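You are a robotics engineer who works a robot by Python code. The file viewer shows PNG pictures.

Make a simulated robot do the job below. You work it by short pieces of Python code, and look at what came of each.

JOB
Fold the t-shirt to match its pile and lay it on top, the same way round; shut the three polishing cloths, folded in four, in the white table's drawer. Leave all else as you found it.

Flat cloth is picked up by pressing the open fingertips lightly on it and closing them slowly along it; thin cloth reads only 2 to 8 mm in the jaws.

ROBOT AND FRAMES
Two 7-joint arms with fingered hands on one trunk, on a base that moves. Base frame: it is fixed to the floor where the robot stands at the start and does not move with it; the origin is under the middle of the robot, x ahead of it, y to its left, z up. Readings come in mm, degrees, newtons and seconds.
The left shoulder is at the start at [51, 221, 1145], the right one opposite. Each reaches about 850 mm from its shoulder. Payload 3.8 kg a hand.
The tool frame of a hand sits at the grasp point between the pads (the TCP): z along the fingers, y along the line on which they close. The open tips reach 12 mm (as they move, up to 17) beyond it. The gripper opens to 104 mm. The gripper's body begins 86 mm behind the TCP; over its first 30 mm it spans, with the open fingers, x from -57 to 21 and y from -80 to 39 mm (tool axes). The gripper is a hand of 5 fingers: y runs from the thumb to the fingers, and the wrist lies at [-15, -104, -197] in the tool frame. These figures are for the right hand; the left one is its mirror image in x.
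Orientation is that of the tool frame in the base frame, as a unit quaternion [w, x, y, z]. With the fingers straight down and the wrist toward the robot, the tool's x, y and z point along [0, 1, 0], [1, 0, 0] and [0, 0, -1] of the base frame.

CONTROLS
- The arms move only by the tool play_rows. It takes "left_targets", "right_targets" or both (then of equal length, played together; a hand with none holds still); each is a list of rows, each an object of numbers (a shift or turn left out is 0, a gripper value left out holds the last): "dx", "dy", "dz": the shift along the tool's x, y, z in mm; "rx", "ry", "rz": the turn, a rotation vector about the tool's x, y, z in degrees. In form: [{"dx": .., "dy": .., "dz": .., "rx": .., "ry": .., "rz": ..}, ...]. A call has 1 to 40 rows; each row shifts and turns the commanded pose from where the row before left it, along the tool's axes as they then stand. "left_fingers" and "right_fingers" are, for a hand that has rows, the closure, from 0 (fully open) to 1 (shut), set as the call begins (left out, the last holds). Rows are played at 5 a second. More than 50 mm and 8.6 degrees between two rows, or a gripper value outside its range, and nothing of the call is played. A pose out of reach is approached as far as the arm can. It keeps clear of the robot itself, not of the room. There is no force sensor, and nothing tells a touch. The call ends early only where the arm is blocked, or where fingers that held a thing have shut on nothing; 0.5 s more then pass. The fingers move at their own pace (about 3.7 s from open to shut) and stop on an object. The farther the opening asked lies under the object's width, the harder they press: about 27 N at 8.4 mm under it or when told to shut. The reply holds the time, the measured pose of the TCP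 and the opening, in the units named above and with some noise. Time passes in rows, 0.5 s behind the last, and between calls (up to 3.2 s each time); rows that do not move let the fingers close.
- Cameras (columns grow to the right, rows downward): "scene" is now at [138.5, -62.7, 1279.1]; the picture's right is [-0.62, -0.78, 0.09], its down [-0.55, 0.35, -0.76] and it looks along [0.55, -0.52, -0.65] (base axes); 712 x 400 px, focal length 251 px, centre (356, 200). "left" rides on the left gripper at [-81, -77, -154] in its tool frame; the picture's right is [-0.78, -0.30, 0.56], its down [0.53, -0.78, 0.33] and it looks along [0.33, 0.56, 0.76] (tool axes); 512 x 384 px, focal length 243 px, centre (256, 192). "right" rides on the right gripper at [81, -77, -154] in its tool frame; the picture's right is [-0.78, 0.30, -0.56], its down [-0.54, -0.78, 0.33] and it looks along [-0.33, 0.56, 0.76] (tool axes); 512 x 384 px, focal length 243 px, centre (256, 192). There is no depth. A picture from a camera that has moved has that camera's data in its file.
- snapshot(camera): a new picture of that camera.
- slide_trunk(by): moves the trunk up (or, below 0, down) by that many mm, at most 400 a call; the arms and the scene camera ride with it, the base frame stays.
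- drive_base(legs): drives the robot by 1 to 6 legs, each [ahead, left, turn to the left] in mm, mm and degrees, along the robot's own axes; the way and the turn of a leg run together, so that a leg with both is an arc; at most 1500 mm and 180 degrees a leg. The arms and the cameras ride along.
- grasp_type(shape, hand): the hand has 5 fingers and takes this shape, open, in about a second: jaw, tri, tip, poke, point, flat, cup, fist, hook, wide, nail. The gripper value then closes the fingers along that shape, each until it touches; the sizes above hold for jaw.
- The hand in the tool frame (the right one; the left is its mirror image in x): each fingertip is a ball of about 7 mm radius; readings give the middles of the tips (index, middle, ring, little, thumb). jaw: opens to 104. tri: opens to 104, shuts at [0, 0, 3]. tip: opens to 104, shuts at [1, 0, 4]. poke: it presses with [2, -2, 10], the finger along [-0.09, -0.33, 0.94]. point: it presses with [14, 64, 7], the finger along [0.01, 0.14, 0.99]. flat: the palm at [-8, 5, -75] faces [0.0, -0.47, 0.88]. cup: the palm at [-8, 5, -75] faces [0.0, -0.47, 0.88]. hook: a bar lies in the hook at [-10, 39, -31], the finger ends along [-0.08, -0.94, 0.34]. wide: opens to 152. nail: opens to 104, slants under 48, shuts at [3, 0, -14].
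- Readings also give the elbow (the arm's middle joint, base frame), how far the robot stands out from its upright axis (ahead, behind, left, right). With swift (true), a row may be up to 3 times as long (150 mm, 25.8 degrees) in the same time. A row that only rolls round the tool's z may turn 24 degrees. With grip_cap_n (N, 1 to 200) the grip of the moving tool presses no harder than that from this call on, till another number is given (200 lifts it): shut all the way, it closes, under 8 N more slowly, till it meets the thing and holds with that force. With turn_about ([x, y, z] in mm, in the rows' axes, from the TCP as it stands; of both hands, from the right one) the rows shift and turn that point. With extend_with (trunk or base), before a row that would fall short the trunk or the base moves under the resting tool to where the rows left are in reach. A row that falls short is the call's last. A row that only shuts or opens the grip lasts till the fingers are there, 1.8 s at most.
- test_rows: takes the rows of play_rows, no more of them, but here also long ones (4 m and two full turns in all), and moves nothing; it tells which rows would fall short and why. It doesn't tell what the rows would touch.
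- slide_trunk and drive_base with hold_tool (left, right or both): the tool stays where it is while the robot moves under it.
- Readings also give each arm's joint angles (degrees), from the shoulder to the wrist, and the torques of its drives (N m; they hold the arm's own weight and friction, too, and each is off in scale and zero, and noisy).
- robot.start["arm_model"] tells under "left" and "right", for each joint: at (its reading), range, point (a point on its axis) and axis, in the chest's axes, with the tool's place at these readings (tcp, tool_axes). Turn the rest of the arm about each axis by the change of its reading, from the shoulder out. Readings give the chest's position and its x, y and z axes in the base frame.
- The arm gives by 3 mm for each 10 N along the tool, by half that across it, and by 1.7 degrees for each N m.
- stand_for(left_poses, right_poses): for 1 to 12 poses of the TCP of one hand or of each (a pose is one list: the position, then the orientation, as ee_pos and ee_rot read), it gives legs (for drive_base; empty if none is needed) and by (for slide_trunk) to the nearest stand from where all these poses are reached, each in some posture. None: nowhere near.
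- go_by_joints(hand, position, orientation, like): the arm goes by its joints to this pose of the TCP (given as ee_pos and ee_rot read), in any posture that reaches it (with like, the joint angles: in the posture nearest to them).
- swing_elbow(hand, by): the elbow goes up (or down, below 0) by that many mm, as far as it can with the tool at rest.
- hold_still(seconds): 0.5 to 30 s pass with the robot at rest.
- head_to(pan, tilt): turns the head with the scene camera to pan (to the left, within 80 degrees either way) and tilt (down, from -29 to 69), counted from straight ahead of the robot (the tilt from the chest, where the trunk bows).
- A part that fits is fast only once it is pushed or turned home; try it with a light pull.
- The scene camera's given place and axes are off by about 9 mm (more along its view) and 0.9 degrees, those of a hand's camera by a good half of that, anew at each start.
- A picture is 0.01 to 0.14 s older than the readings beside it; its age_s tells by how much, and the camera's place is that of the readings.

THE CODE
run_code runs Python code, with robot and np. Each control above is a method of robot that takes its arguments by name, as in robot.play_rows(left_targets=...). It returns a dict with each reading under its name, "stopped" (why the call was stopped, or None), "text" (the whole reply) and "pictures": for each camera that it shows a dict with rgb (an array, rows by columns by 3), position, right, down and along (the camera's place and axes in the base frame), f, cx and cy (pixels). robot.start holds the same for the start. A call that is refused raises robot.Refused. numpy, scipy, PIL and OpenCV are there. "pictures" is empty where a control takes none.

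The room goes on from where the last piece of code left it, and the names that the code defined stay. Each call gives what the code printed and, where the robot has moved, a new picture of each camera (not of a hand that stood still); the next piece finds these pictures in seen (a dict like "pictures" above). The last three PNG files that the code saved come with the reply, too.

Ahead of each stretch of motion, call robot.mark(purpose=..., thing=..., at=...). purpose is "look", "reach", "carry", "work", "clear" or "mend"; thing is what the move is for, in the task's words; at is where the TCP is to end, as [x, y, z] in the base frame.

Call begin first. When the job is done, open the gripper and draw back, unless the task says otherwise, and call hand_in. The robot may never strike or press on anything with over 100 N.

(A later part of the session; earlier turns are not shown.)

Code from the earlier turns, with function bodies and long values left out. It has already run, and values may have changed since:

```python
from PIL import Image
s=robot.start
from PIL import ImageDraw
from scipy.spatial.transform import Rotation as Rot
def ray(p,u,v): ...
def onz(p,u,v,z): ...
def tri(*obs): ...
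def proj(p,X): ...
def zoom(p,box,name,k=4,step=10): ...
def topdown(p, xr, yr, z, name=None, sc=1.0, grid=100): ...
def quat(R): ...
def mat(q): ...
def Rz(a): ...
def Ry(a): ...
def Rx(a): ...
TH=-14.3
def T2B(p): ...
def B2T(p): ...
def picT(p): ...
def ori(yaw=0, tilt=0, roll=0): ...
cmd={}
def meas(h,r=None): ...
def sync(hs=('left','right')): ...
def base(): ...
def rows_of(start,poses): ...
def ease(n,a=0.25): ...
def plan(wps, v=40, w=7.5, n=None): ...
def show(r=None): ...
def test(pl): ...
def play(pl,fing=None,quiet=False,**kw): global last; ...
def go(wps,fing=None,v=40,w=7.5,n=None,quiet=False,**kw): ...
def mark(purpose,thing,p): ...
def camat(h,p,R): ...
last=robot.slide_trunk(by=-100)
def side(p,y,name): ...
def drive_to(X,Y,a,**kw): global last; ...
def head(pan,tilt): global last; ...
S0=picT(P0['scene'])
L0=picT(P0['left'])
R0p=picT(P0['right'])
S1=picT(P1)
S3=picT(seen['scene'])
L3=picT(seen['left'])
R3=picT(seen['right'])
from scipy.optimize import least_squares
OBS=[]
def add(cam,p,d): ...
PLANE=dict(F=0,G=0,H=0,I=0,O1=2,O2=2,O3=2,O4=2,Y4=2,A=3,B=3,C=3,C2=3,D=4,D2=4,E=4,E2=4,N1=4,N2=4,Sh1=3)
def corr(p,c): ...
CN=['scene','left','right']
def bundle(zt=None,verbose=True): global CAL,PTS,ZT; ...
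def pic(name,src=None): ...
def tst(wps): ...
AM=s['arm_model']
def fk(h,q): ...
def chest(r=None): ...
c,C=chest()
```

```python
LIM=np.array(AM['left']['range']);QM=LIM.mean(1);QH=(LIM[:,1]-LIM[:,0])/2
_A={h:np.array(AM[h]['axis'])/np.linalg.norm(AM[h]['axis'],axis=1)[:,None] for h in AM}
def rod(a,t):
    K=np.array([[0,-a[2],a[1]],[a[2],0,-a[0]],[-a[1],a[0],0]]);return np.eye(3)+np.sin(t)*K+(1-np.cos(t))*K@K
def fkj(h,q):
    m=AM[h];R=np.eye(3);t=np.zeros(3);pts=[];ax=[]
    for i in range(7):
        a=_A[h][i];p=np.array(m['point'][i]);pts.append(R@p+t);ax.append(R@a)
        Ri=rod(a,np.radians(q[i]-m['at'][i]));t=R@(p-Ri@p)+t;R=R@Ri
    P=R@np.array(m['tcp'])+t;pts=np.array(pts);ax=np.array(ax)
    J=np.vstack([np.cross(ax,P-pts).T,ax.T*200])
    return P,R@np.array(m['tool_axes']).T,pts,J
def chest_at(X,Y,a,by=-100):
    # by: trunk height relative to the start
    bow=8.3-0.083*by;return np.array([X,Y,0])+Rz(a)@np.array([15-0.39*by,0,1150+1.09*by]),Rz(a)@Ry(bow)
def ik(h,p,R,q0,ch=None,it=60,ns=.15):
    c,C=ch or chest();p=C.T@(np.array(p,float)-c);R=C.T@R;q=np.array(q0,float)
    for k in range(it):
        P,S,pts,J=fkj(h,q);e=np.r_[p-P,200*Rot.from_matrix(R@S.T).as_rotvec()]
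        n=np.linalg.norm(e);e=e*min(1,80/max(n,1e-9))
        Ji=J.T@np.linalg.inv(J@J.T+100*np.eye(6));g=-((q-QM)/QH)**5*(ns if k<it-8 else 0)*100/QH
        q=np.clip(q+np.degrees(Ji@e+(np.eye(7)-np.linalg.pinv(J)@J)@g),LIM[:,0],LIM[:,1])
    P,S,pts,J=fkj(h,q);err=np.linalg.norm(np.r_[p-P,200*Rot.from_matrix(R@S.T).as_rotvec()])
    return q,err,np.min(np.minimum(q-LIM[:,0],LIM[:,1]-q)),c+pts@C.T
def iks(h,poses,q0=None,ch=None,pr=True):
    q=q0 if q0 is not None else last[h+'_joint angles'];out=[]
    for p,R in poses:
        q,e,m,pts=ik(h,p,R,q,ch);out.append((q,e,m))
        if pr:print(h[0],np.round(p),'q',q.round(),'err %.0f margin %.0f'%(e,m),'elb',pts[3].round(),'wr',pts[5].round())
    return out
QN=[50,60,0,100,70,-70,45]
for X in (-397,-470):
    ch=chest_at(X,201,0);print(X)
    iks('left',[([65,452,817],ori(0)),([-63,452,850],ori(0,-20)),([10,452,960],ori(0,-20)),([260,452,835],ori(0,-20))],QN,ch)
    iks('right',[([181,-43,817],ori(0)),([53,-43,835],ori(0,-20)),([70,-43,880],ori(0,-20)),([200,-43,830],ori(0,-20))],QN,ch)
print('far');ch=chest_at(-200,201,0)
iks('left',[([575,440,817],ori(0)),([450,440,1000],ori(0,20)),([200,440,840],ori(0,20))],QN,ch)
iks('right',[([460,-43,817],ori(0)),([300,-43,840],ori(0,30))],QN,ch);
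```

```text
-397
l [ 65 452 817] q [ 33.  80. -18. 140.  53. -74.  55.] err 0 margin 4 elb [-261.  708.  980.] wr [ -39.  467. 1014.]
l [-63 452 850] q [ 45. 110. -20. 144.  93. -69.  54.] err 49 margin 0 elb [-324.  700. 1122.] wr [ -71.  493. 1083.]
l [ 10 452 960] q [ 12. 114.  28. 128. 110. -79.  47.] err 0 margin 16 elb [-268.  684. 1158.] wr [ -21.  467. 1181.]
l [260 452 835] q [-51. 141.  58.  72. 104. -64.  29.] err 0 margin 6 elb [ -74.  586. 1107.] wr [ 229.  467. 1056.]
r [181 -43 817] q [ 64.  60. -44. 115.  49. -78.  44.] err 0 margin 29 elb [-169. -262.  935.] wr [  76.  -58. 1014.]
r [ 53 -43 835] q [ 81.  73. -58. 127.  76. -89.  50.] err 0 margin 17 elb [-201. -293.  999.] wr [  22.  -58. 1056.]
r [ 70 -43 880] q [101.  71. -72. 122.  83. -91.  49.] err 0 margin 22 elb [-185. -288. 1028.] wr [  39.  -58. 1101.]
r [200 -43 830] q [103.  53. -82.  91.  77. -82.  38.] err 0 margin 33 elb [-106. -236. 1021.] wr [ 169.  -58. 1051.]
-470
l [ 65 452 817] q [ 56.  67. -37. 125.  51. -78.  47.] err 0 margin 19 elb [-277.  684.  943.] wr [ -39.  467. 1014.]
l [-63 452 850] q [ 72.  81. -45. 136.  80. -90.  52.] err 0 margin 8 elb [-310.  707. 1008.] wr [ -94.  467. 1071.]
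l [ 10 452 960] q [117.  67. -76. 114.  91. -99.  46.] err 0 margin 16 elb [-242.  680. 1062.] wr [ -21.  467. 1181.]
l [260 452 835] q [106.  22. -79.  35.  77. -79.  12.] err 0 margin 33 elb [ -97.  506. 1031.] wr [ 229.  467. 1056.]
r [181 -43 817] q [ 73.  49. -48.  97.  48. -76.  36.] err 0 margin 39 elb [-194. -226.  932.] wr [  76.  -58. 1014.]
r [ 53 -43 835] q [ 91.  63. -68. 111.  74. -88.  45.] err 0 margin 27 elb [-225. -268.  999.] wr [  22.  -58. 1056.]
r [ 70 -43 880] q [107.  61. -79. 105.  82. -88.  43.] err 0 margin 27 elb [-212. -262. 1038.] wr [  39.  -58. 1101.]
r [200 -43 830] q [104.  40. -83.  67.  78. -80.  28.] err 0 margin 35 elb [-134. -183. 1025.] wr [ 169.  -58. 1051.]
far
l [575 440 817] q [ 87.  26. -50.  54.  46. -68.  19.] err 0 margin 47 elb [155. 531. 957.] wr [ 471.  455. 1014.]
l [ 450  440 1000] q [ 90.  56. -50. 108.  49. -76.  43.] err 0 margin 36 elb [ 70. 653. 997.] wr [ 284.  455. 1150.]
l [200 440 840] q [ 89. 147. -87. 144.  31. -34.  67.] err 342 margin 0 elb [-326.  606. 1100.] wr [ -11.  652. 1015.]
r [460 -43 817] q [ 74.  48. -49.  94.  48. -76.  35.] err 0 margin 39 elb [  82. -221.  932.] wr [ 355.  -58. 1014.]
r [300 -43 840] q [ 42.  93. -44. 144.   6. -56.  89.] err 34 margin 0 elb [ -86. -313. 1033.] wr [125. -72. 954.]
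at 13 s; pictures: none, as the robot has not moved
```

```python
def summ(h,poses,ch,q0=QN):
    o=iks(h,poses,q0,ch,False);return ' | '.join('e%.0f m%.0f j4=%.0f j6=%.0f'%(e,m,q[3],q[5]) for q,e,m in o)
for by in (0,50,100):
  for X in (-397,-440):
    ch=chest_at(X,201,0,by);print(by,X)
    print(summ('left',[([65,452,817],ori(0)),([-113,452,840],ori(0,-10)),([-40,452,980],ori(0,-10)),([100,452,1000],ori(0,-10)),([210,452,835],ori(0,-10))],ch))
    print(summ('right',[([181,-43,817],ori(0)),([3,-43,835],ori(0,-10)),([50,-43,890],ori(0,-10)),([150,-43,830],ori(0,-10))],ch))
  ch=chest_at(-200,201,0,by);print('far')
  print(summ('left',[([525,440,817],ori(0)),([400,440,1000],ori(0,10)),([250,440,980],ori(0,10)),([140,440,840],ori(0,0))],ch))
  print(summ('right',[([410,-43,817],ori(0)),([250,-43,840],ori(0,20))],ch))
```

```text
0 -397
e0 m17 j4=127 j6=-68 | e130 m0 j4=144 j6=-49 | e11 m0 j4=144 j6=-66 | e0 m26 j4=115 j6=-60 | e0 m5 j4=86 j6=-38
e0 m43 j4=101 j6=-68 | e0 m9 j4=135 j6=-72 | e0 m17 j4=127 j6=-79 | e0 m42 j4=102 j6=-72
0 -440
e0 m26 j4=118 j6=-69 | e41 m0 j4=144 j6=-56 | e0 m7 j4=137 j6=-64 | e0 m21 j4=105 j6=-58 | e3 m0 j4=72 j6=-38
e0 m49 j4=90 j6=-66 | e0 m18 j4=126 j6=-74 | e0 m26 j4=118 j6=-79 | e0 m45 j4=90 j6=-70
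far
e0 m48 j4=53 j6=-57 | e0 m35 j4=109 j6=-76 | e0 m2 j4=142 j6=-70 | e75 m0 j4=144 j6=-58
e0 m48 j4=93 j6=-67 | e0 m6 j4=138 j6=-54
50 -397
e0 m27 j4=117 j6=-63 | e22 m0 j4=144 j6=-55 | e0 m1 j4=143 j6=-60 | e0 m22 j4=112 j6=-51 | e52 m0 j4=76 j6=-27
e0 m53 j4=91 j6=-61 | e0 m18 j4=126 j6=-69 | e0 m23 j4=121 j6=-75 | e0 m47 j4=92 j6=-68
50 -440
e0 m36 j4=108 j6=-63 | e0 m5 j4=139 j6=-62 | e0 m10 j4=134 j6=-82 | e0 m32 j4=102 j6=-83 | e0 m55 j4=59 j6=-60
e0 m56 j4=78 j6=-59 | e0 m27 j4=117 j6=-71 | e0 m33 j4=111 j6=-75 | e0 m49 j4=80 j6=-66
far
e0 m26 j4=28 j6=-45 | e0 m40 j4=104 j6=-69 | e0 m7 j4=137 j6=-66 | e0 m2 j4=142 j6=-58
e0 m56 j4=82 j6=-59 | e0 m17 j4=127 j6=-49
100 -397
e0 m38 j4=106 j6=-57 | e0 m8 j4=136 j6=-59 | e0 m7 j4=137 j6=-75 | e0 m34 j4=107 j6=-81 | e0 m55 j4=60 j6=-57
e0 m57 j4=78 j6=-53 | e0 m28 j4=116 j6=-65 | e0 m32 j4=112 j6=-71 | e0 m53 j4=80 j6=-62
100 -440
e0 m48 j4=96 j6=-56 | e0 m15 j4=129 j6=-62 | e0 m16 j4=128 j6=-78 | e0 m36 j4=96 j6=-79 | e0 m36 j4=38 j6=-52
e0 m51 j4=63 j6=-50 | e0 m37 j4=107 j6=-66 | e0 m42 j4=102 j6=-71 | e0 m55 j4=66 j6=-60
far
e1088 m0 j4=2 j6=-115 | e1066 m0 j4=2 j6=-115 | e916 m0 j4=2 j6=-115 | e725 m0 j4=2 j6=-115
e0 m53 j4=67 j6=-51 | e0 m29 j4=115 j6=-43
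at 13 s; pictures: none, as the robot has not moved
```

```python
def gj(h,p,R,like=None):
    global last
    kw=dict(like=[float(x) for x in like]) if like is not None else {}
    last=robot.go_by_joints(hand=h,position=[float(x) for x in T2B(p)],orientation=quat(Rz(TH)@R),**kw)
    cmd[h]=(np.array(p,float),R)
def trunk(by,**kw):
    global last
    last=robot.slide_trunk(by=by,**kw);sync()
    if last['stopped']:print(last['text'][:500])
mark('reach','t-shirt',[178,-43,910])
trunk(200);show()
q=ik('right',[178,-43,910],ori(0),QN)[0];print(q)
gj('right',[178,-43,910],ori(0),q)
mark('reach','t-shirt',[65,452,850])
go({'left':[([65,452,850],ori(0))],'right':[([178,-43,850],ori(0))]},fing={'left':.55,'right':.55})
print(last['left_fingertips'],last['right_fingertips'])
```

```text
t 15.8 stopped None base [-396.9  201.2    0. ] chest [-413.2  203.6 1251.7] bow 2.8 [-323.0, 133.0] out [530.0, 380.0, 560.0, 540.0]
left [  52.7  503.5 1179.3] err [0. 0. 0.] 0.0deg w 103.7 q [51.0, 66.4, -18.6, 120.9, 67.1, -96.4, 35.7] tq [10.88, 3.84, 8.5, 0.64, -0.44, 0.41, -0.18] elb [-261.5  688.4 1187. ]
right [ -86.9 -106.  1168.7] err [0. 0. 0.] 0.0deg w 103.7 q [33.6, 128.6, -43.4, 119.7, 4.2, 64.7, 80.1] tq [4.58, 9.33, 6.33, -2.14, 1.04, 0.27, 0.01] elb [-440.4 -258.1 1404. ]
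[ 40.   43.7 -41.2  92.8  35.1 -65.4  34. ]
t 21.8 stopped None base [-397.1  201.2    0. ] chest [-413.7  203.7 1251.7] bow 2.8 [-323.0, 133.0] out [640.0, 380.0, 530.0, 470.0]
left [ 64.4 451.  851.4] err [-0.6 -1.   1.4] 0.4deg w 47.6 q [16.4, 55.6, -36.1, 113.1, 26.2, -59.7, 46.6] tq [9.07, 4.66, 7.92, 4.59, -0.62, 0.49, -0.15] elb [-308.1  655.7 1081. ]
right [177.3 -42.9 849.5] err [-0.7  0.1 -0.5] 0.3deg w 46.2 q [35.8, 40.3, -42.0, 86.5, 30.7, -58.2, 33.7] tq [14.27, 4.27, 6.36, 5.0, -0.45, 0.59, -0.02] elb [-227.3 -191.2 1065.1]
[[-6.1, 30.6, 4.7], [11.5, 29.4, 2.0], [26.9, 30.7, -0.3], [43.1, 32.7, -12.6], [-0.1, -31.1, 2.1]] [[6.5, 29.5, 4.5], [-11.2, 31.2, 3.9], [-27.0, 31.4, -0.5], [-43.4, 32.5, -11.6], [0.3, -31.4, 2.6]]
at 22 s; pictures: scene, right, left
```

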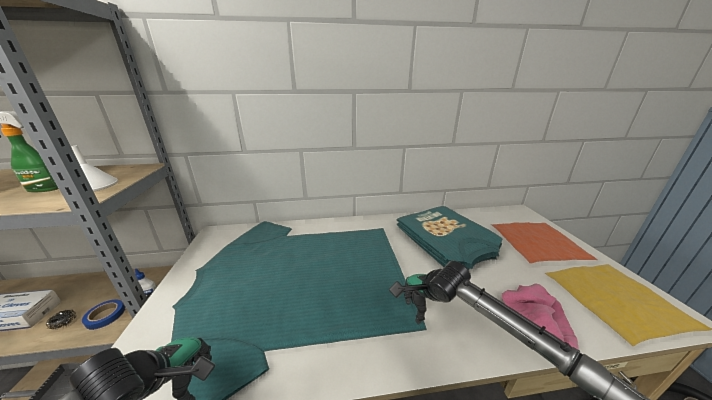

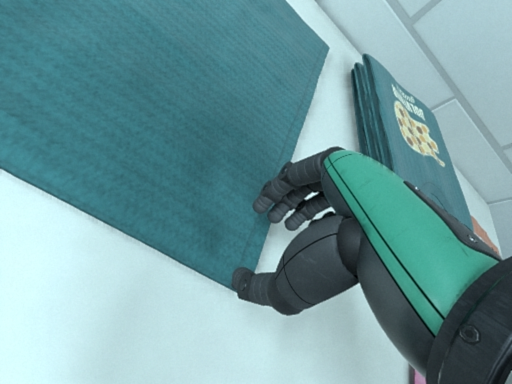

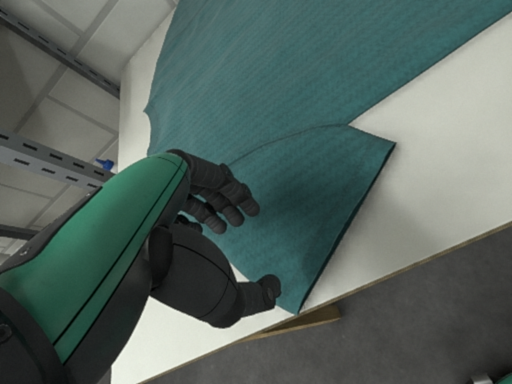

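```python
S4=picT(seen['scene']);L4=picT(seen['left']);R4=picT(seen['right'])
def tips(h,r=None):
    p,R=meas(h,r);return p+np.array((r or last)[h+'_fingertips'])@R.T
def over(p,pts,box,name,k=4,cols=None):
    zoom(p,box,name,k);im=Image.open(name);d=ImageDraw.Draw(im)
    for i,(u,v) in enumerate(proj(p,pts)):
        x=(u-box[0]+.5)*k;y=(v-box[1]+.5)*k;d.ellipse([x-4,y-4,x+4,y+4],outline=(cols[i] if cols else 'red'),width=2)
    im.save(name)
for h,nm,box,ks in(('left','a.png',(170,100,420,340),['C','D','E']),('right','b.png',(130,20,380,330),['A','B'])):
    t=tips(h);g=t.copy();g[:,2]=ZT+4
    over(pic(h),np.vstack([t,g,[PTS[k] for k in ks]]),box,nm,4,['yellow']*5+['red']*5+['blue']*len(ks))
head(-3,50)
```

```text
at 23 s; pictures: scene, a.png, b.png
```

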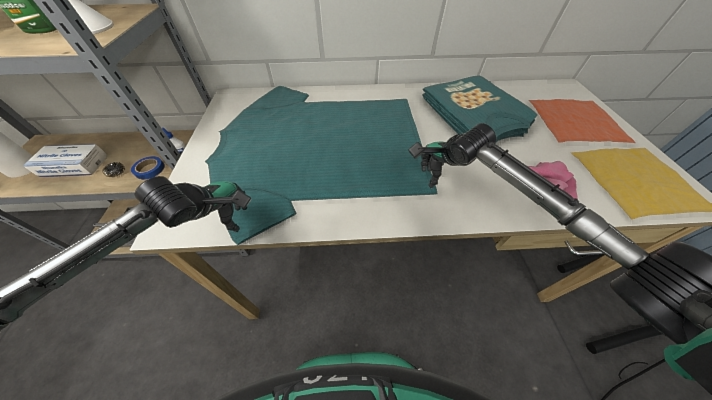

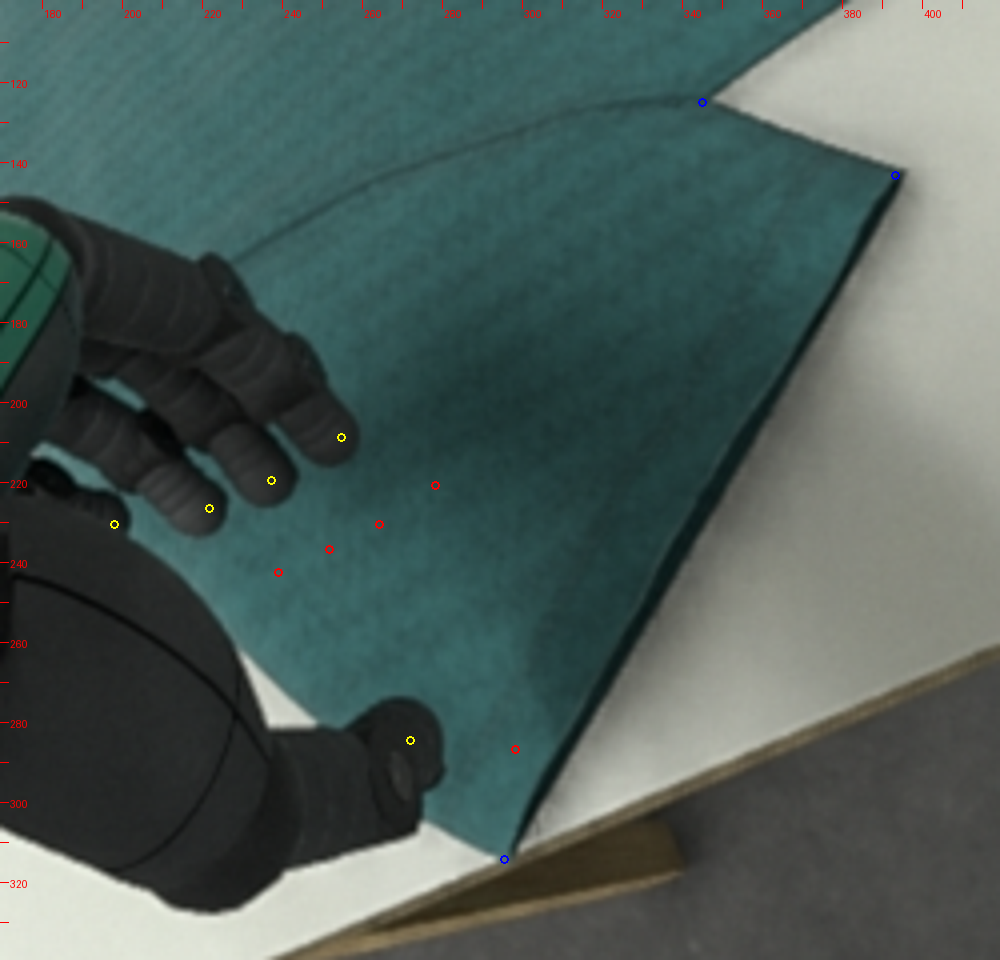

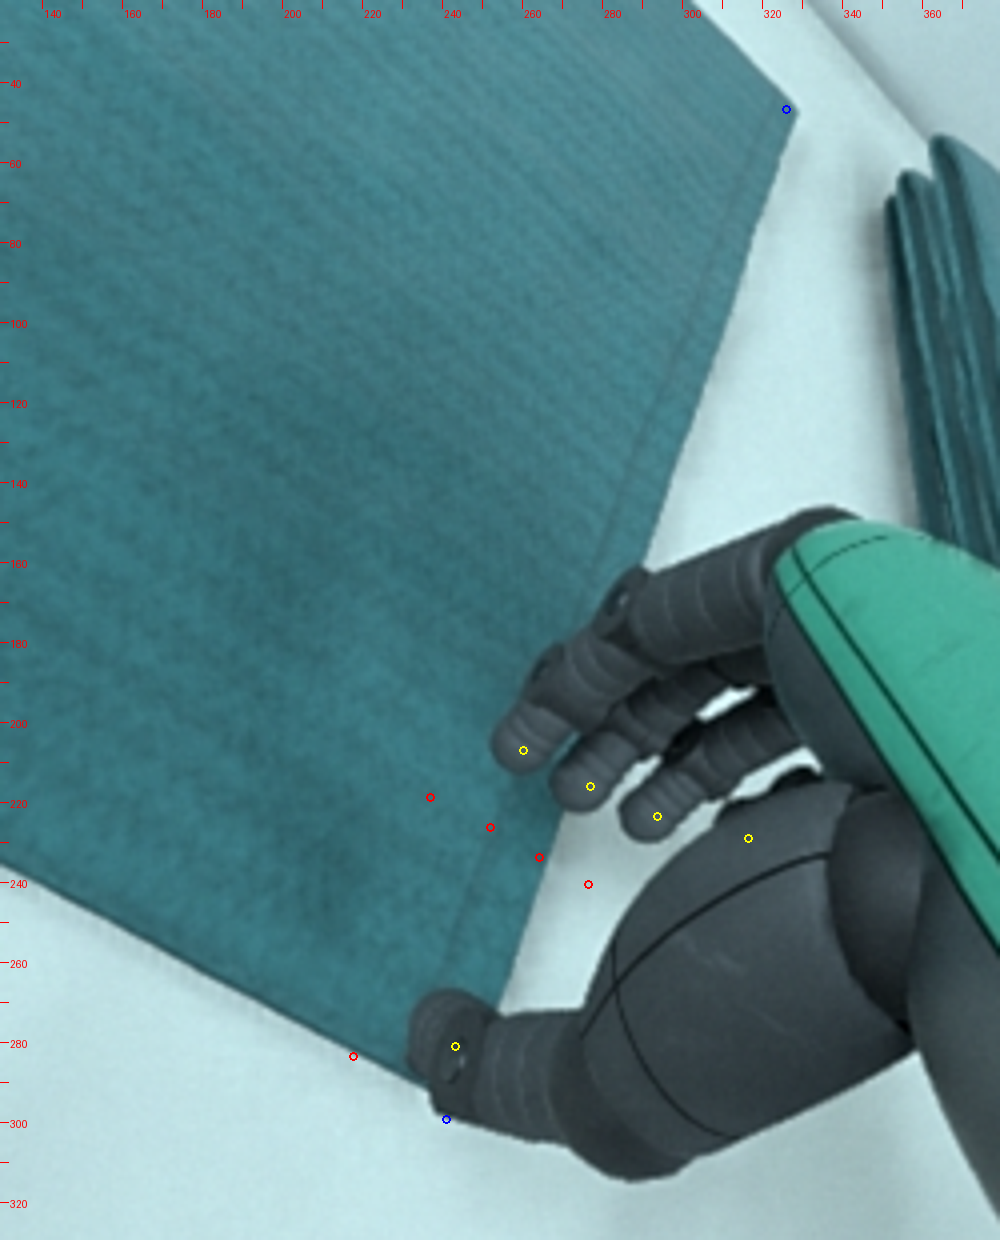

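```python
FIX=[]  # known 3D points
def addfix(cam,p,P,uv): FIX.append((cam,p,np.array(P),np.array(uv,float)))
tl=tips('left');tr=tips('right')
for i,uv in enumerate([(252.5,208.8),(236.5,219),(218.8,226.3)]):addfix('left',L4,tl[i],uv)
for i,uv in enumerate([(259.8,205.3),(274.8,215),(291.5,222.5)]):addfix('right',R4,tr[i],uv)
add('left',L4,dict(C=(347.5,124),D=(396,142.3),E=(297.8,314.5)));add('right',R4,dict(B=(329.5,47.8)))
def bundle(zt=None,verbose=True):
    global CAL,PTS,ZT
    names=sorted({o[2] for o in OBS});x0=[0]*21+[803]
    for k in names:
        ob=[(o[1],*o[3]) for o in OBS if o[2]==k]
        x0+=list(PTS[k] if k in PTS else onz(*ob[0],803) if k in PLANE or len(ob)<2 else tri(*ob)[0])
    def res(x):
        r=[]
        for i,c in enumerate(CN):
            s_=1 if i==0 else .6
            r+=list(x[7*i:7*i+7]/np.array([5*s_,5*s_,7*s_,.55*s_,.55*s_,.55*s_,.3]))
        if zt: r.append((x[21]-zt)/1.)
        P={k:x[22+3*i:25+3*i] for i,k in enumerate(names)}
        for k in names:
            if k in PLANE:r.append((P[k][2]-x[21]-PLANE[k])/(1 if PLANE[k]==0 else 2))
        cc={}
        for cam,p,k,uv in OBS+FIX:
            i=CN.index(cam)
            if id(p) not in cc:cc[id(p)]=corr(p,x[7*i:7*i+7])
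            r+=list((proj(cc[id(p)],P[k] if isinstance(k,str) else k)-uv)/0.8)
        return np.array(r)
    o=least_squares(res,x0,loss='soft_l1',x_scale='jac');x=o.x
    CAL={c:x[7*i:7*i+7] for i,c in enumerate(CN)};ZT=x[21];PTS={k:x[22+3*i:25+3*i] for i,k in enumerate(names)}
    print('ZT',ZT,'rms',np.sqrt(np.mean(res(x)**2)),{k:np.round(v,2).tolist() for k,v in CAL.items()})
    if verbose: print({k:PTS[k].round().tolist() for k in names})
bundle()
def force(h,dtq,r=None):
    J=fkj(h,(r or last)[h+'_joint angles'])[3][:3]/1000;c,C=chest(r)
    W=np.diag([1,1,1,1,4,4,4.]);return -C@np.linalg.lstsq(W@J.T,W@np.array(dtq),rcond=None)[0]
def brief(hs=('left','right'),ref=None):
    for h in hs:
        p,R=meas(h);tq=np.array(last[h+'_joint torques'])
        print(h[0],p,'err',p-cmd[h][0],'w',last[h+'_grip_width'],'tq',tq.round(2).tolist(),'tipz',[t[2] for t in last[h+'_fingertips']],('F',force(h,tq-ref[h+'_joint torques'])) if ref else '')
go({'left':[([65,455,819],ori(0,2))],'right':[([186,-43,819],ori(0,2))]},v=15,quiet=True);ref=last;brief()
go({'left':[([65,455,814],ori(0,2))],'right':[([186,-43,814],ori(0,2))]},n=2,quiet=True);brief(ref=ref)
```

```text
ZT 801.2586351320671 rms 0.5280264823390463 {'scene': [11.38, 4.84, 5.66, 0.65, 0.16, 0.58, 0.08], 'left': [-1.42, -4.5, 1.73, 0.18, 0.34, -0.16, -0.08], 'right': [0.64, -1.79, -1.22, 0.15, -0.53, -0.16, -0.05]}
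{'A': [143.0, -72.0, 804.0], 'B': [644.0, -79.0, 805.0], 'C': [144.0, 342.0, 804.0], 'C2': [650.0, 336.0, 803.0], 'D': [99.0, 323.0, 806.0], 'D2': [700.0, 321.0, 805.0], 'E': [14.0, 459.0, 805.0], 'E2': [780.0, 443.0, 805.0], 'F': [18.0, 722.0, 801.0], 'G': [5.0, -855.0, 801.0], 'H': [776.0, 714.0, 801.0], 'I': [761.0, -860.0, 801.0], 'N1': [321.0, 630.0, 805.0], 'N2': [475.0, 627.0, 805.0], 'O1': [340.0, -540.0, 804.0], 'O2': [321.0, -800.0, 804.0], 'O3': [580.0, -823.0, 803.0], 'O4': [604.0, -566.0, 803.0], 'Sh1': [186.0, 571.0, 805.0], 'Y4': [287.0, -552.0, 803.0], 'dl': [3.0, -243.0, 700.0], 'p1': [644.0, -135.0, 844.0], 'p2': [347.0, -228.0, 850.0], 'p3': [328.0, -302.0, 838.0], 'p4': [388.0, -447.0, 833.0], 'p5': [431.0, -485.0, 853.0], 'p6': [710.0, -394.0, 854.0], 'p7': [542.0, -401.0, 853.0], 'p8': [337.0, -304.0, 804.0], 'p9': [382.0, -439.0, 802.0]}
l [ 64.5 454.2 820.4] err [-0.5 -0.8  1.4] w 47.6 tq [8.91, 5.55, 7.96, 4.84, -0.48, 0.6, -0.12] tipz [4.7, 2.0, -0.3, -12.6, 2.1] 
r [185.8 -43.1 818.5] err [-0.2 -0.1 -0.5] w 46.2 tq [13.61, 4.23, 6.01, 5.42, -0.49, 0.64, 0.0] tipz [4.5, 3.9, -0.5, -11.6, 2.6] 
l [ 64.3 454.4 815.6] err [-0.7 -0.6  1.6] w 47.6 tq [8.94, 5.57, 7.26, 4.77, -0.58, 0.53, -0.12] tipz [4.7, 2.0, -0.3, -12.6, 2.1] ('F', array([-0.4, -0.2,  0.9]))
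r [186.6 -42.8 817.2] err [0.6 0.2 3.2] w 46.9 tq [12.01, 3.47, 4.28, 3.93, -0.18, 0.29, -0.12] tipz [4.5, 4.5, -0.5, -11.6, 2.6] ('F', array([-0.1, -0.7,  4.1]))
at 25 s; pictures: scene, right, left
```

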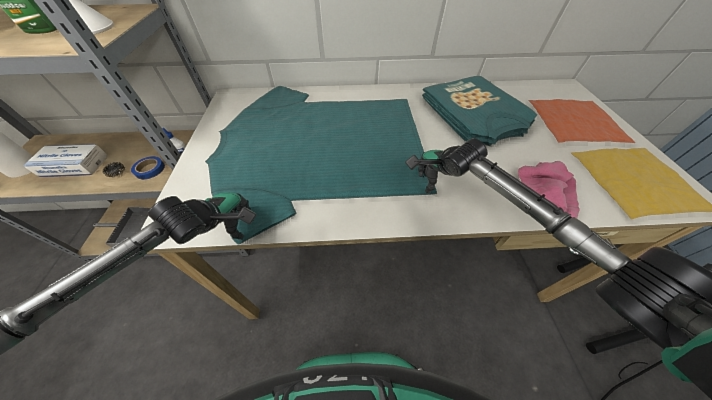

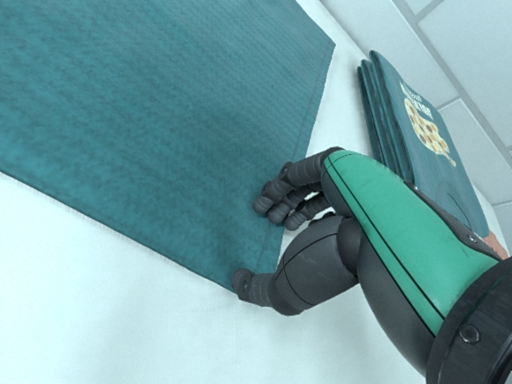

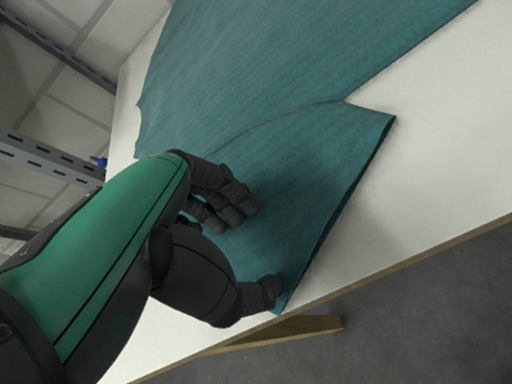

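```python
go({'left':[([65,455,809],ori(0,2))]},n=2,quiet=True);brief(ref=ref)
```

```text
l [ 64.8 454.  813.4] err [-0.2 -1.   4.4] w 47.9 tq [6.8, 5.6, 5.37, 3.28, -0.23, 0.13, -0.23] tipz [4.7, 2.0, -0.3, -12.6, 3.6] ('F', array([-0.3, -0.1,  5.9]))
r [186.3 -42.6 817.9] err [0.3 0.4 3.9] w 45.9 tq [11.53, 3.84, 4.24, 3.63, -0.25, 0.15, -0.1] tipz [4.5, 4.5, -0.5, -11.6, 2.6] ('F', array([ 0. , -0.1,  4.7]))
at 26 s; pictures: scene
```

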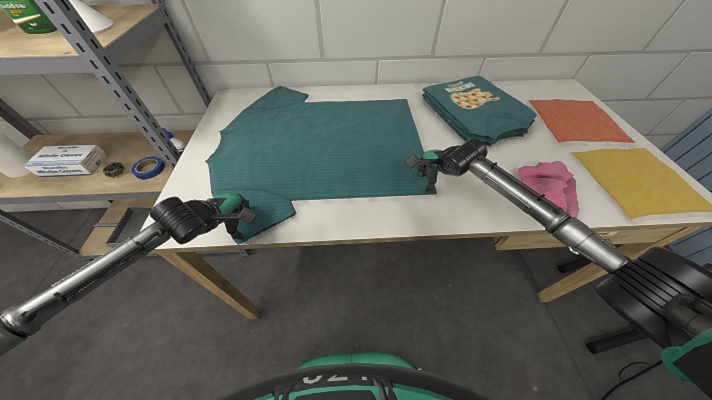

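```python
def grip(f,n=2,**kw):
    return play({h:[cmd[h]]*n for h in f},fing=f,quiet=True,**kw)
mark('work','t-shirt',[65,455,813])
grip({'left':1,'right':1},n=8);brief(ref=ref);print(last['t'],last['left_fingertips'],last['right_fingertips'])
```

```text
l [ 65.4 453.6 812.5] err [ 0.4 -1.4  3.5] w 0.0 tq [7.09, 5.75, 6.38, 3.97, -0.24, -0.05, -0.15] tipz [3.4, 4.0, 0.7, -12.5, 1.0] ('F', array([ 2.3, -0.8,  2.3]))
r [186.4 -42.8 817.6] err [0.4 0.2 3.6] w 0.0 tq [11.43, 3.96, 4.47, 3.8, -0.24, 0.27, -0.05] tipz [4.9, 4.3, 0.6, -13.1, 3.0] ('F', array([-0.5, -0.3,  4.8]))
30.0 [[-5.9, 0.4, 3.4], [13.1, 0.2, 4.0], [27.0, 0.2, 0.7], [42.3, 2.4, -12.5], [3.3, 1.3, 1.0]] [[7.7, 4.1, 4.9], [-11.4, 1.9, 4.3], [-27.1, 0.1, 0.6], [-42.7, 1.8, -13.1], [-0.8, -7.1, 3.0]]
at 30 s; pictures: scene, right, left
```

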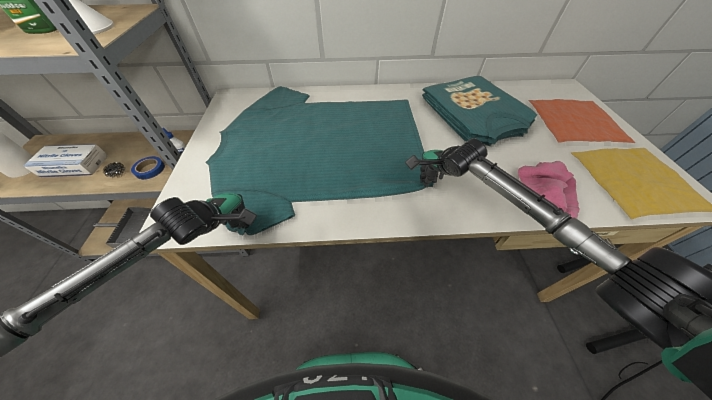

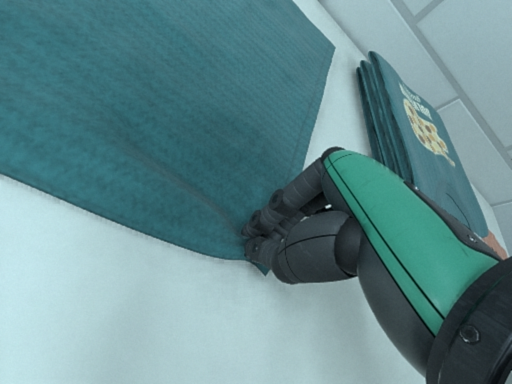

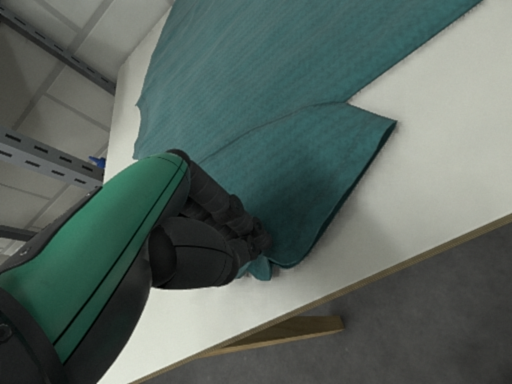

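```python
mark('work','t-shirt',[-113,455,845])
go({'left':[([58,455,835],ori(0,1)),([35,455,850],ori(0,-2))],'right':[([179,-43,835],ori(0,1)),([156,-43,850],ori(0,-2))]},v=15,quiet=True);brief();print(last['stopped'])
```

```text
l [ 34.4 453.8 851.6] err [-0.6 -1.2  1.6] w 0.0 tq [9.32, 5.89, 7.42, 4.67, -0.42, 0.39, -0.2] tipz [3.8, 3.5, 0.4, -11.5, 1.5] 
r [156.  -42.5 850.3] err [-0.   0.5  0.3] w 0.0 tq [13.88, 4.63, 6.37, 4.63, -0.37, 0.36, -0.1] tipz [4.9, 5.4, 0.6, -13.1, 3.2] 
None
at 32 s; pictures: scene, right, left
```

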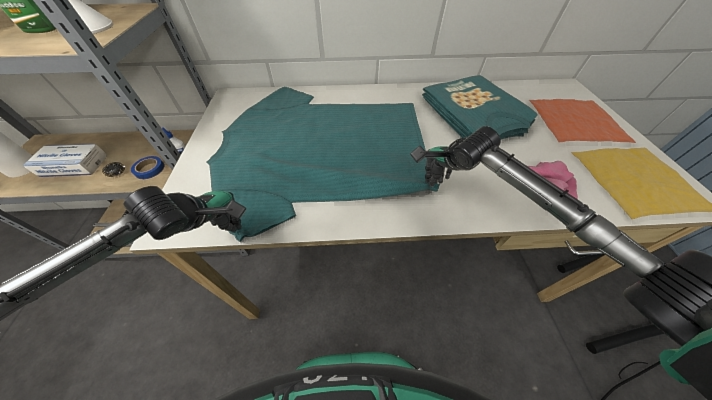

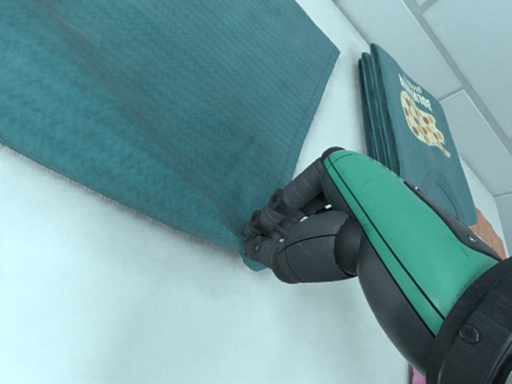

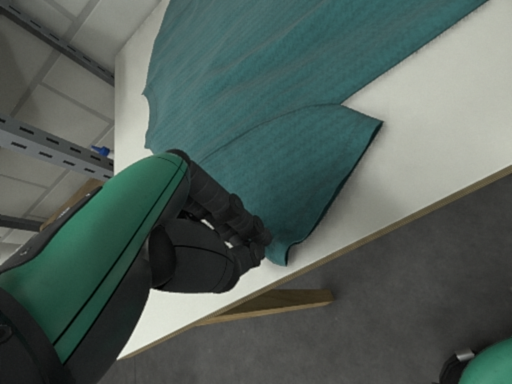

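```python
pl=plan({'left':[([-122,459,850],ori(0,-15))],'right':[([-1,-47,845],ori(0,-15))]},v=22);test(pl);play(pl)
def td(name='a.png',xr=(-150,800),yr=(-300,750),z=None,sc=1.2,cam='scene',grid=50,src=None):
    p=pic(cam,src);im=topdown(p,xr,yr,z or ZT+4,name,sc,grid);return im
td()
```

```text
['every row is in reach']
t 34.4 stopped None base [-397.1  201.2    0. ] chest [-413.9  203.5 1252. ] bow 2.8 [-323.0, 133.0] out [460.0, 380.0, 580.0, 540.0]
left [-122.   458.   850.7] err [ 0.  -1.   0.7] 0.3deg w 0.0 q [-5.2, 83.8, -33.2, 138.9, 31.1, -59.0, 67.0] tq [6.28, 7.09, 6.34, 3.79, -0.27, 0.27, -0.1] elb [-355.7  713.  1199.9]
right [ -0.8 -47.3 845. ] err [ 0.2 -0.3  0. ] 0.2deg w 0.0 q [17.9, 60.5, -38.5, 116.8, 40.0, -69.9, 45.2] tq [9.55, 6.56, 6.25, 4.0, -0.26, 0.13, -0.11] elb [-310.1 -263.2 1102.1]
at 35 s; pictures: scene, right, left, a.png
```

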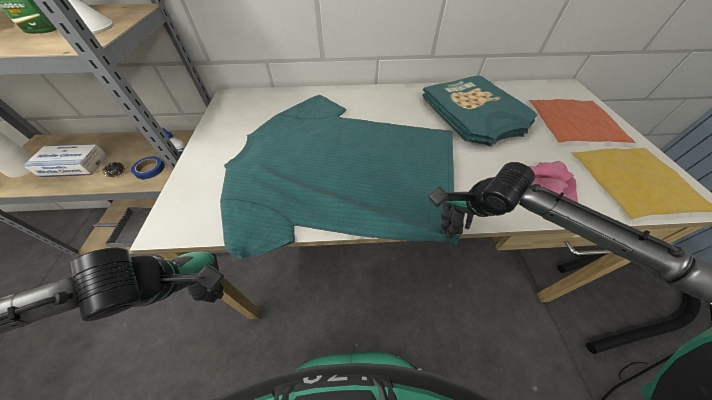

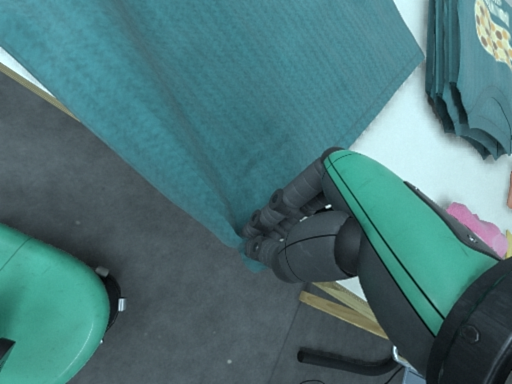

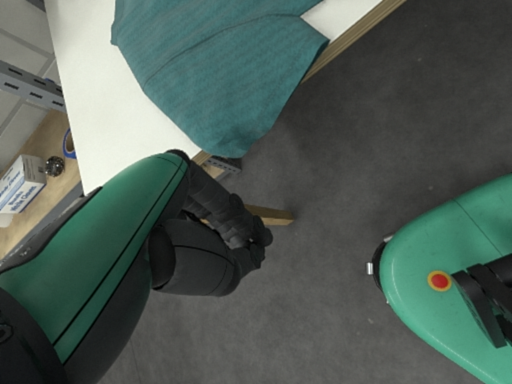

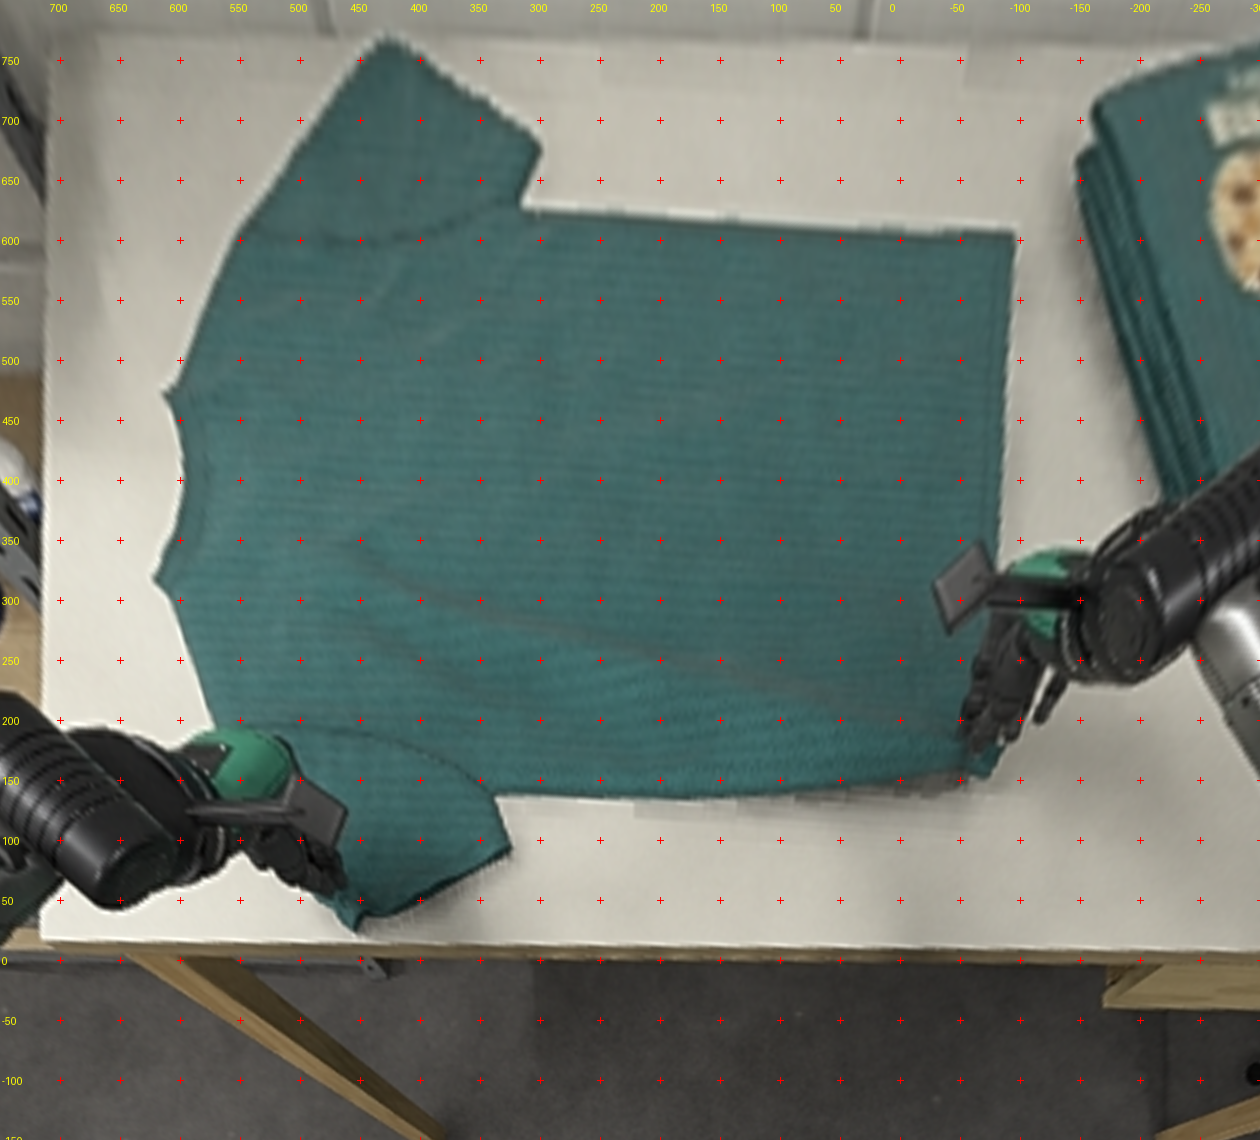

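```python
td()
zoom(seen['right'],(190,170,330,300),'b.png',6)
print(last['left_fingertips'],last['right_fingertips'])
print(list(last['pictures'].keys()))
```

```text
[[-7.6, 2.6, 3.8], [11.0, 3.0, 4.1], [25.9, 4.1, 0.4], [43.6, 5.6, -11.5], [2.5, -4.5, 2.0]] [[7.7, 4.1, 4.9], [-11.5, 2.7, 5.4], [-27.1, 0.1, 0.6], [-42.7, 1.8, -13.1], [-0.1, -5.5, 3.2]]
[]
at 35 s; pictures: a.png, b.png
```

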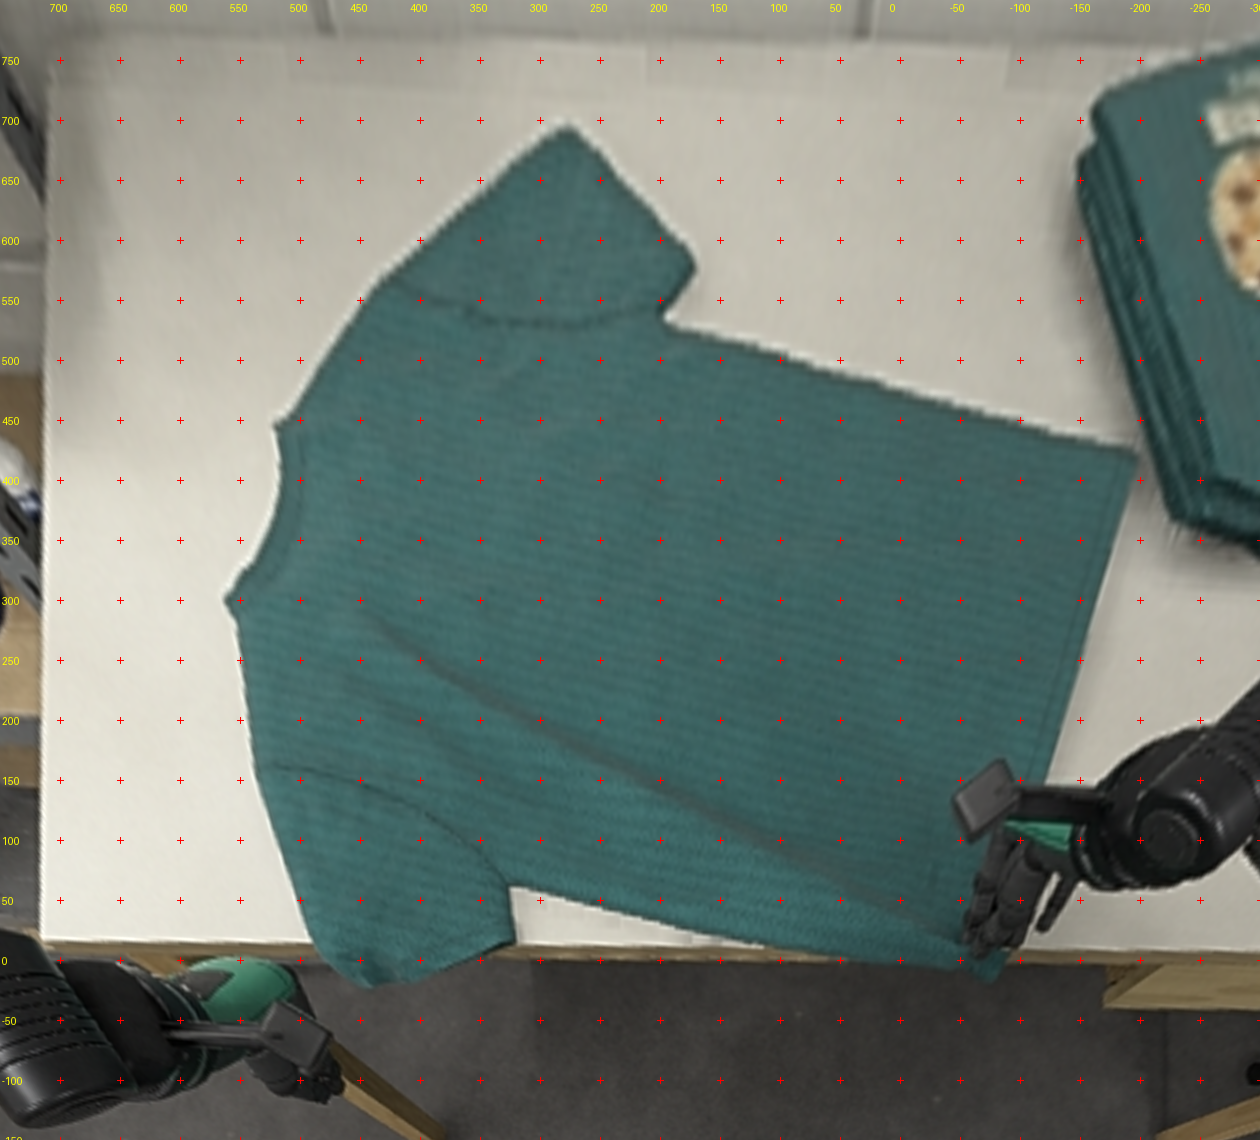

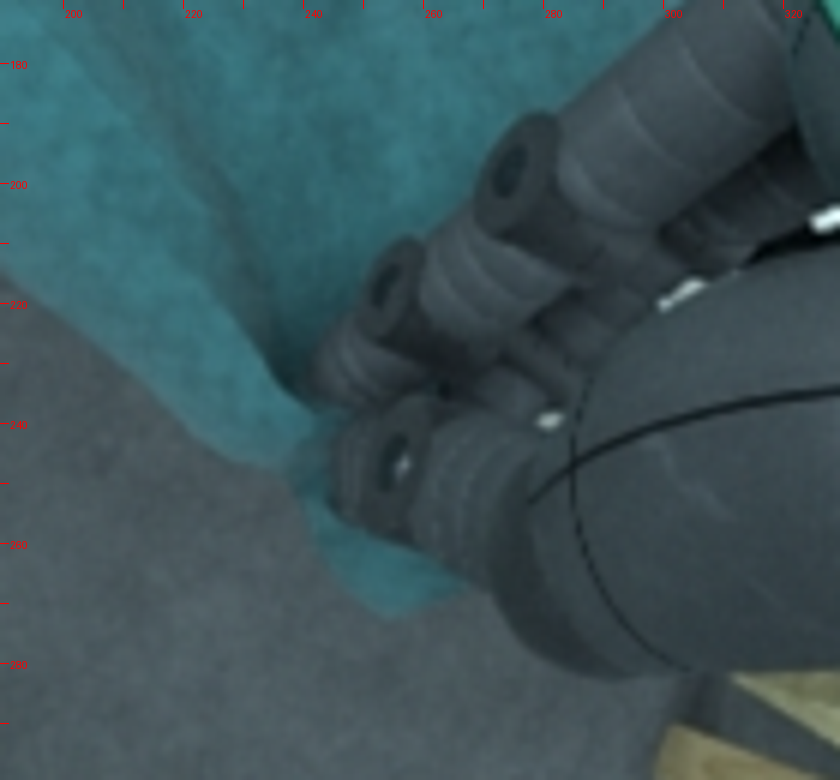

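```python
mark('mend','t-shirt',[63,440,812])
go({'left':[([-40,448,865],ori(0,-8)),([63,440,850],ori(0,0))]},fing={'left':.45},v=25,quiet=True)
go({'left':[([63,440,822],ori(0,0))]},v=15,quiet=True);ref=last;brief(['left'])
go({'left':[([63,440,806],ori(0,0))]},n=3,quiet=True);brief(['left'],ref);print(last['left_fingertips'])
```

```text
l [ 62.1 439.4 822.9] err [-0.9 -0.6  0.9] w 57.1 tq [9.06, 4.84, 7.68, 4.38, -0.58, 0.51, -0.21] tipz [4.8, 3.3, 0.7, -12.5, 2.7] 
l [ 63.5 438.8 812.2] err [ 0.5 -1.2  6.2] w 57.5 tq [5.42, 4.79, 4.1, 2.93, 0.13, -0.14, -0.17] tipz [4.4, 3.3, 0.7, -12.5, 3.2] ('F', array([2.1, 0.7, 6.7]))
[[-5.6, 35.0, 4.4], [10.9, 35.3, 3.3], [27.0, 36.2, 0.7], [42.0, 37.8, -12.5], [0.5, -38.9, 3.2]]
at 40 s; pictures: scene, left
```

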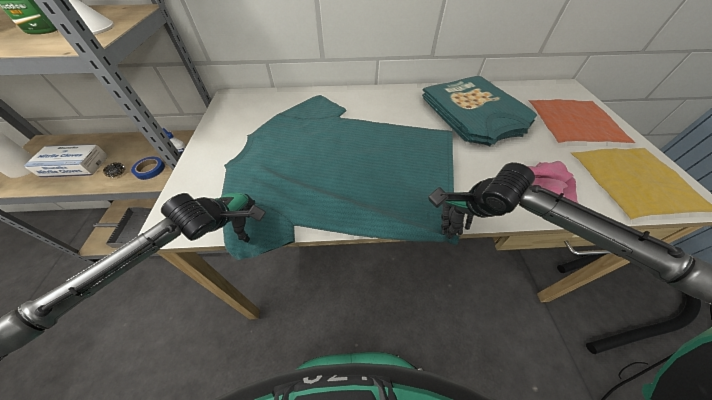

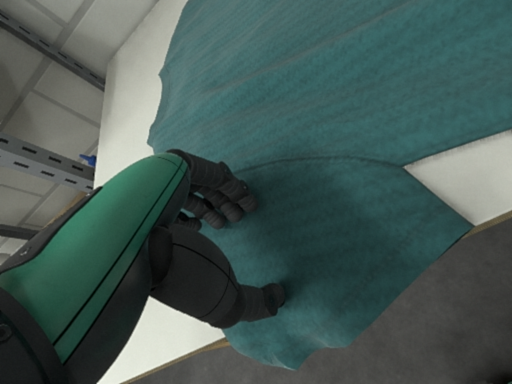

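```python
def snap(c):
    x=robot.snapshot(camera=c);return corr(picT(x['pictures'][c]),CAL[c])
grip({'left':1},n=2);brief(['left'],ref);print(last['t'],last['left_fingertips'])
zoom(snap('left'),(170,160,350,330),'a.png',5)
```

```text
l [ 64.  437.7 812.7] err [ 1.  -2.3  6.7] w 0.0 tq [5.16, 5.84, 4.18, 1.98, -0.04, -0.32, -0.21] tipz [5.3, 4.0, 0.1, -11.5, 3.8] ('F', array([ 1.3, -0.6,  8. ]))
43.0 [[-7.0, 4.3, 5.3], [12.5, 2.8, 4.0], [27.6, 0.6, 0.1], [43.4, 2.2, -11.5], [0.3, -9.8, 3.8]]
at 43 s; pictures: scene, left, a.png
```

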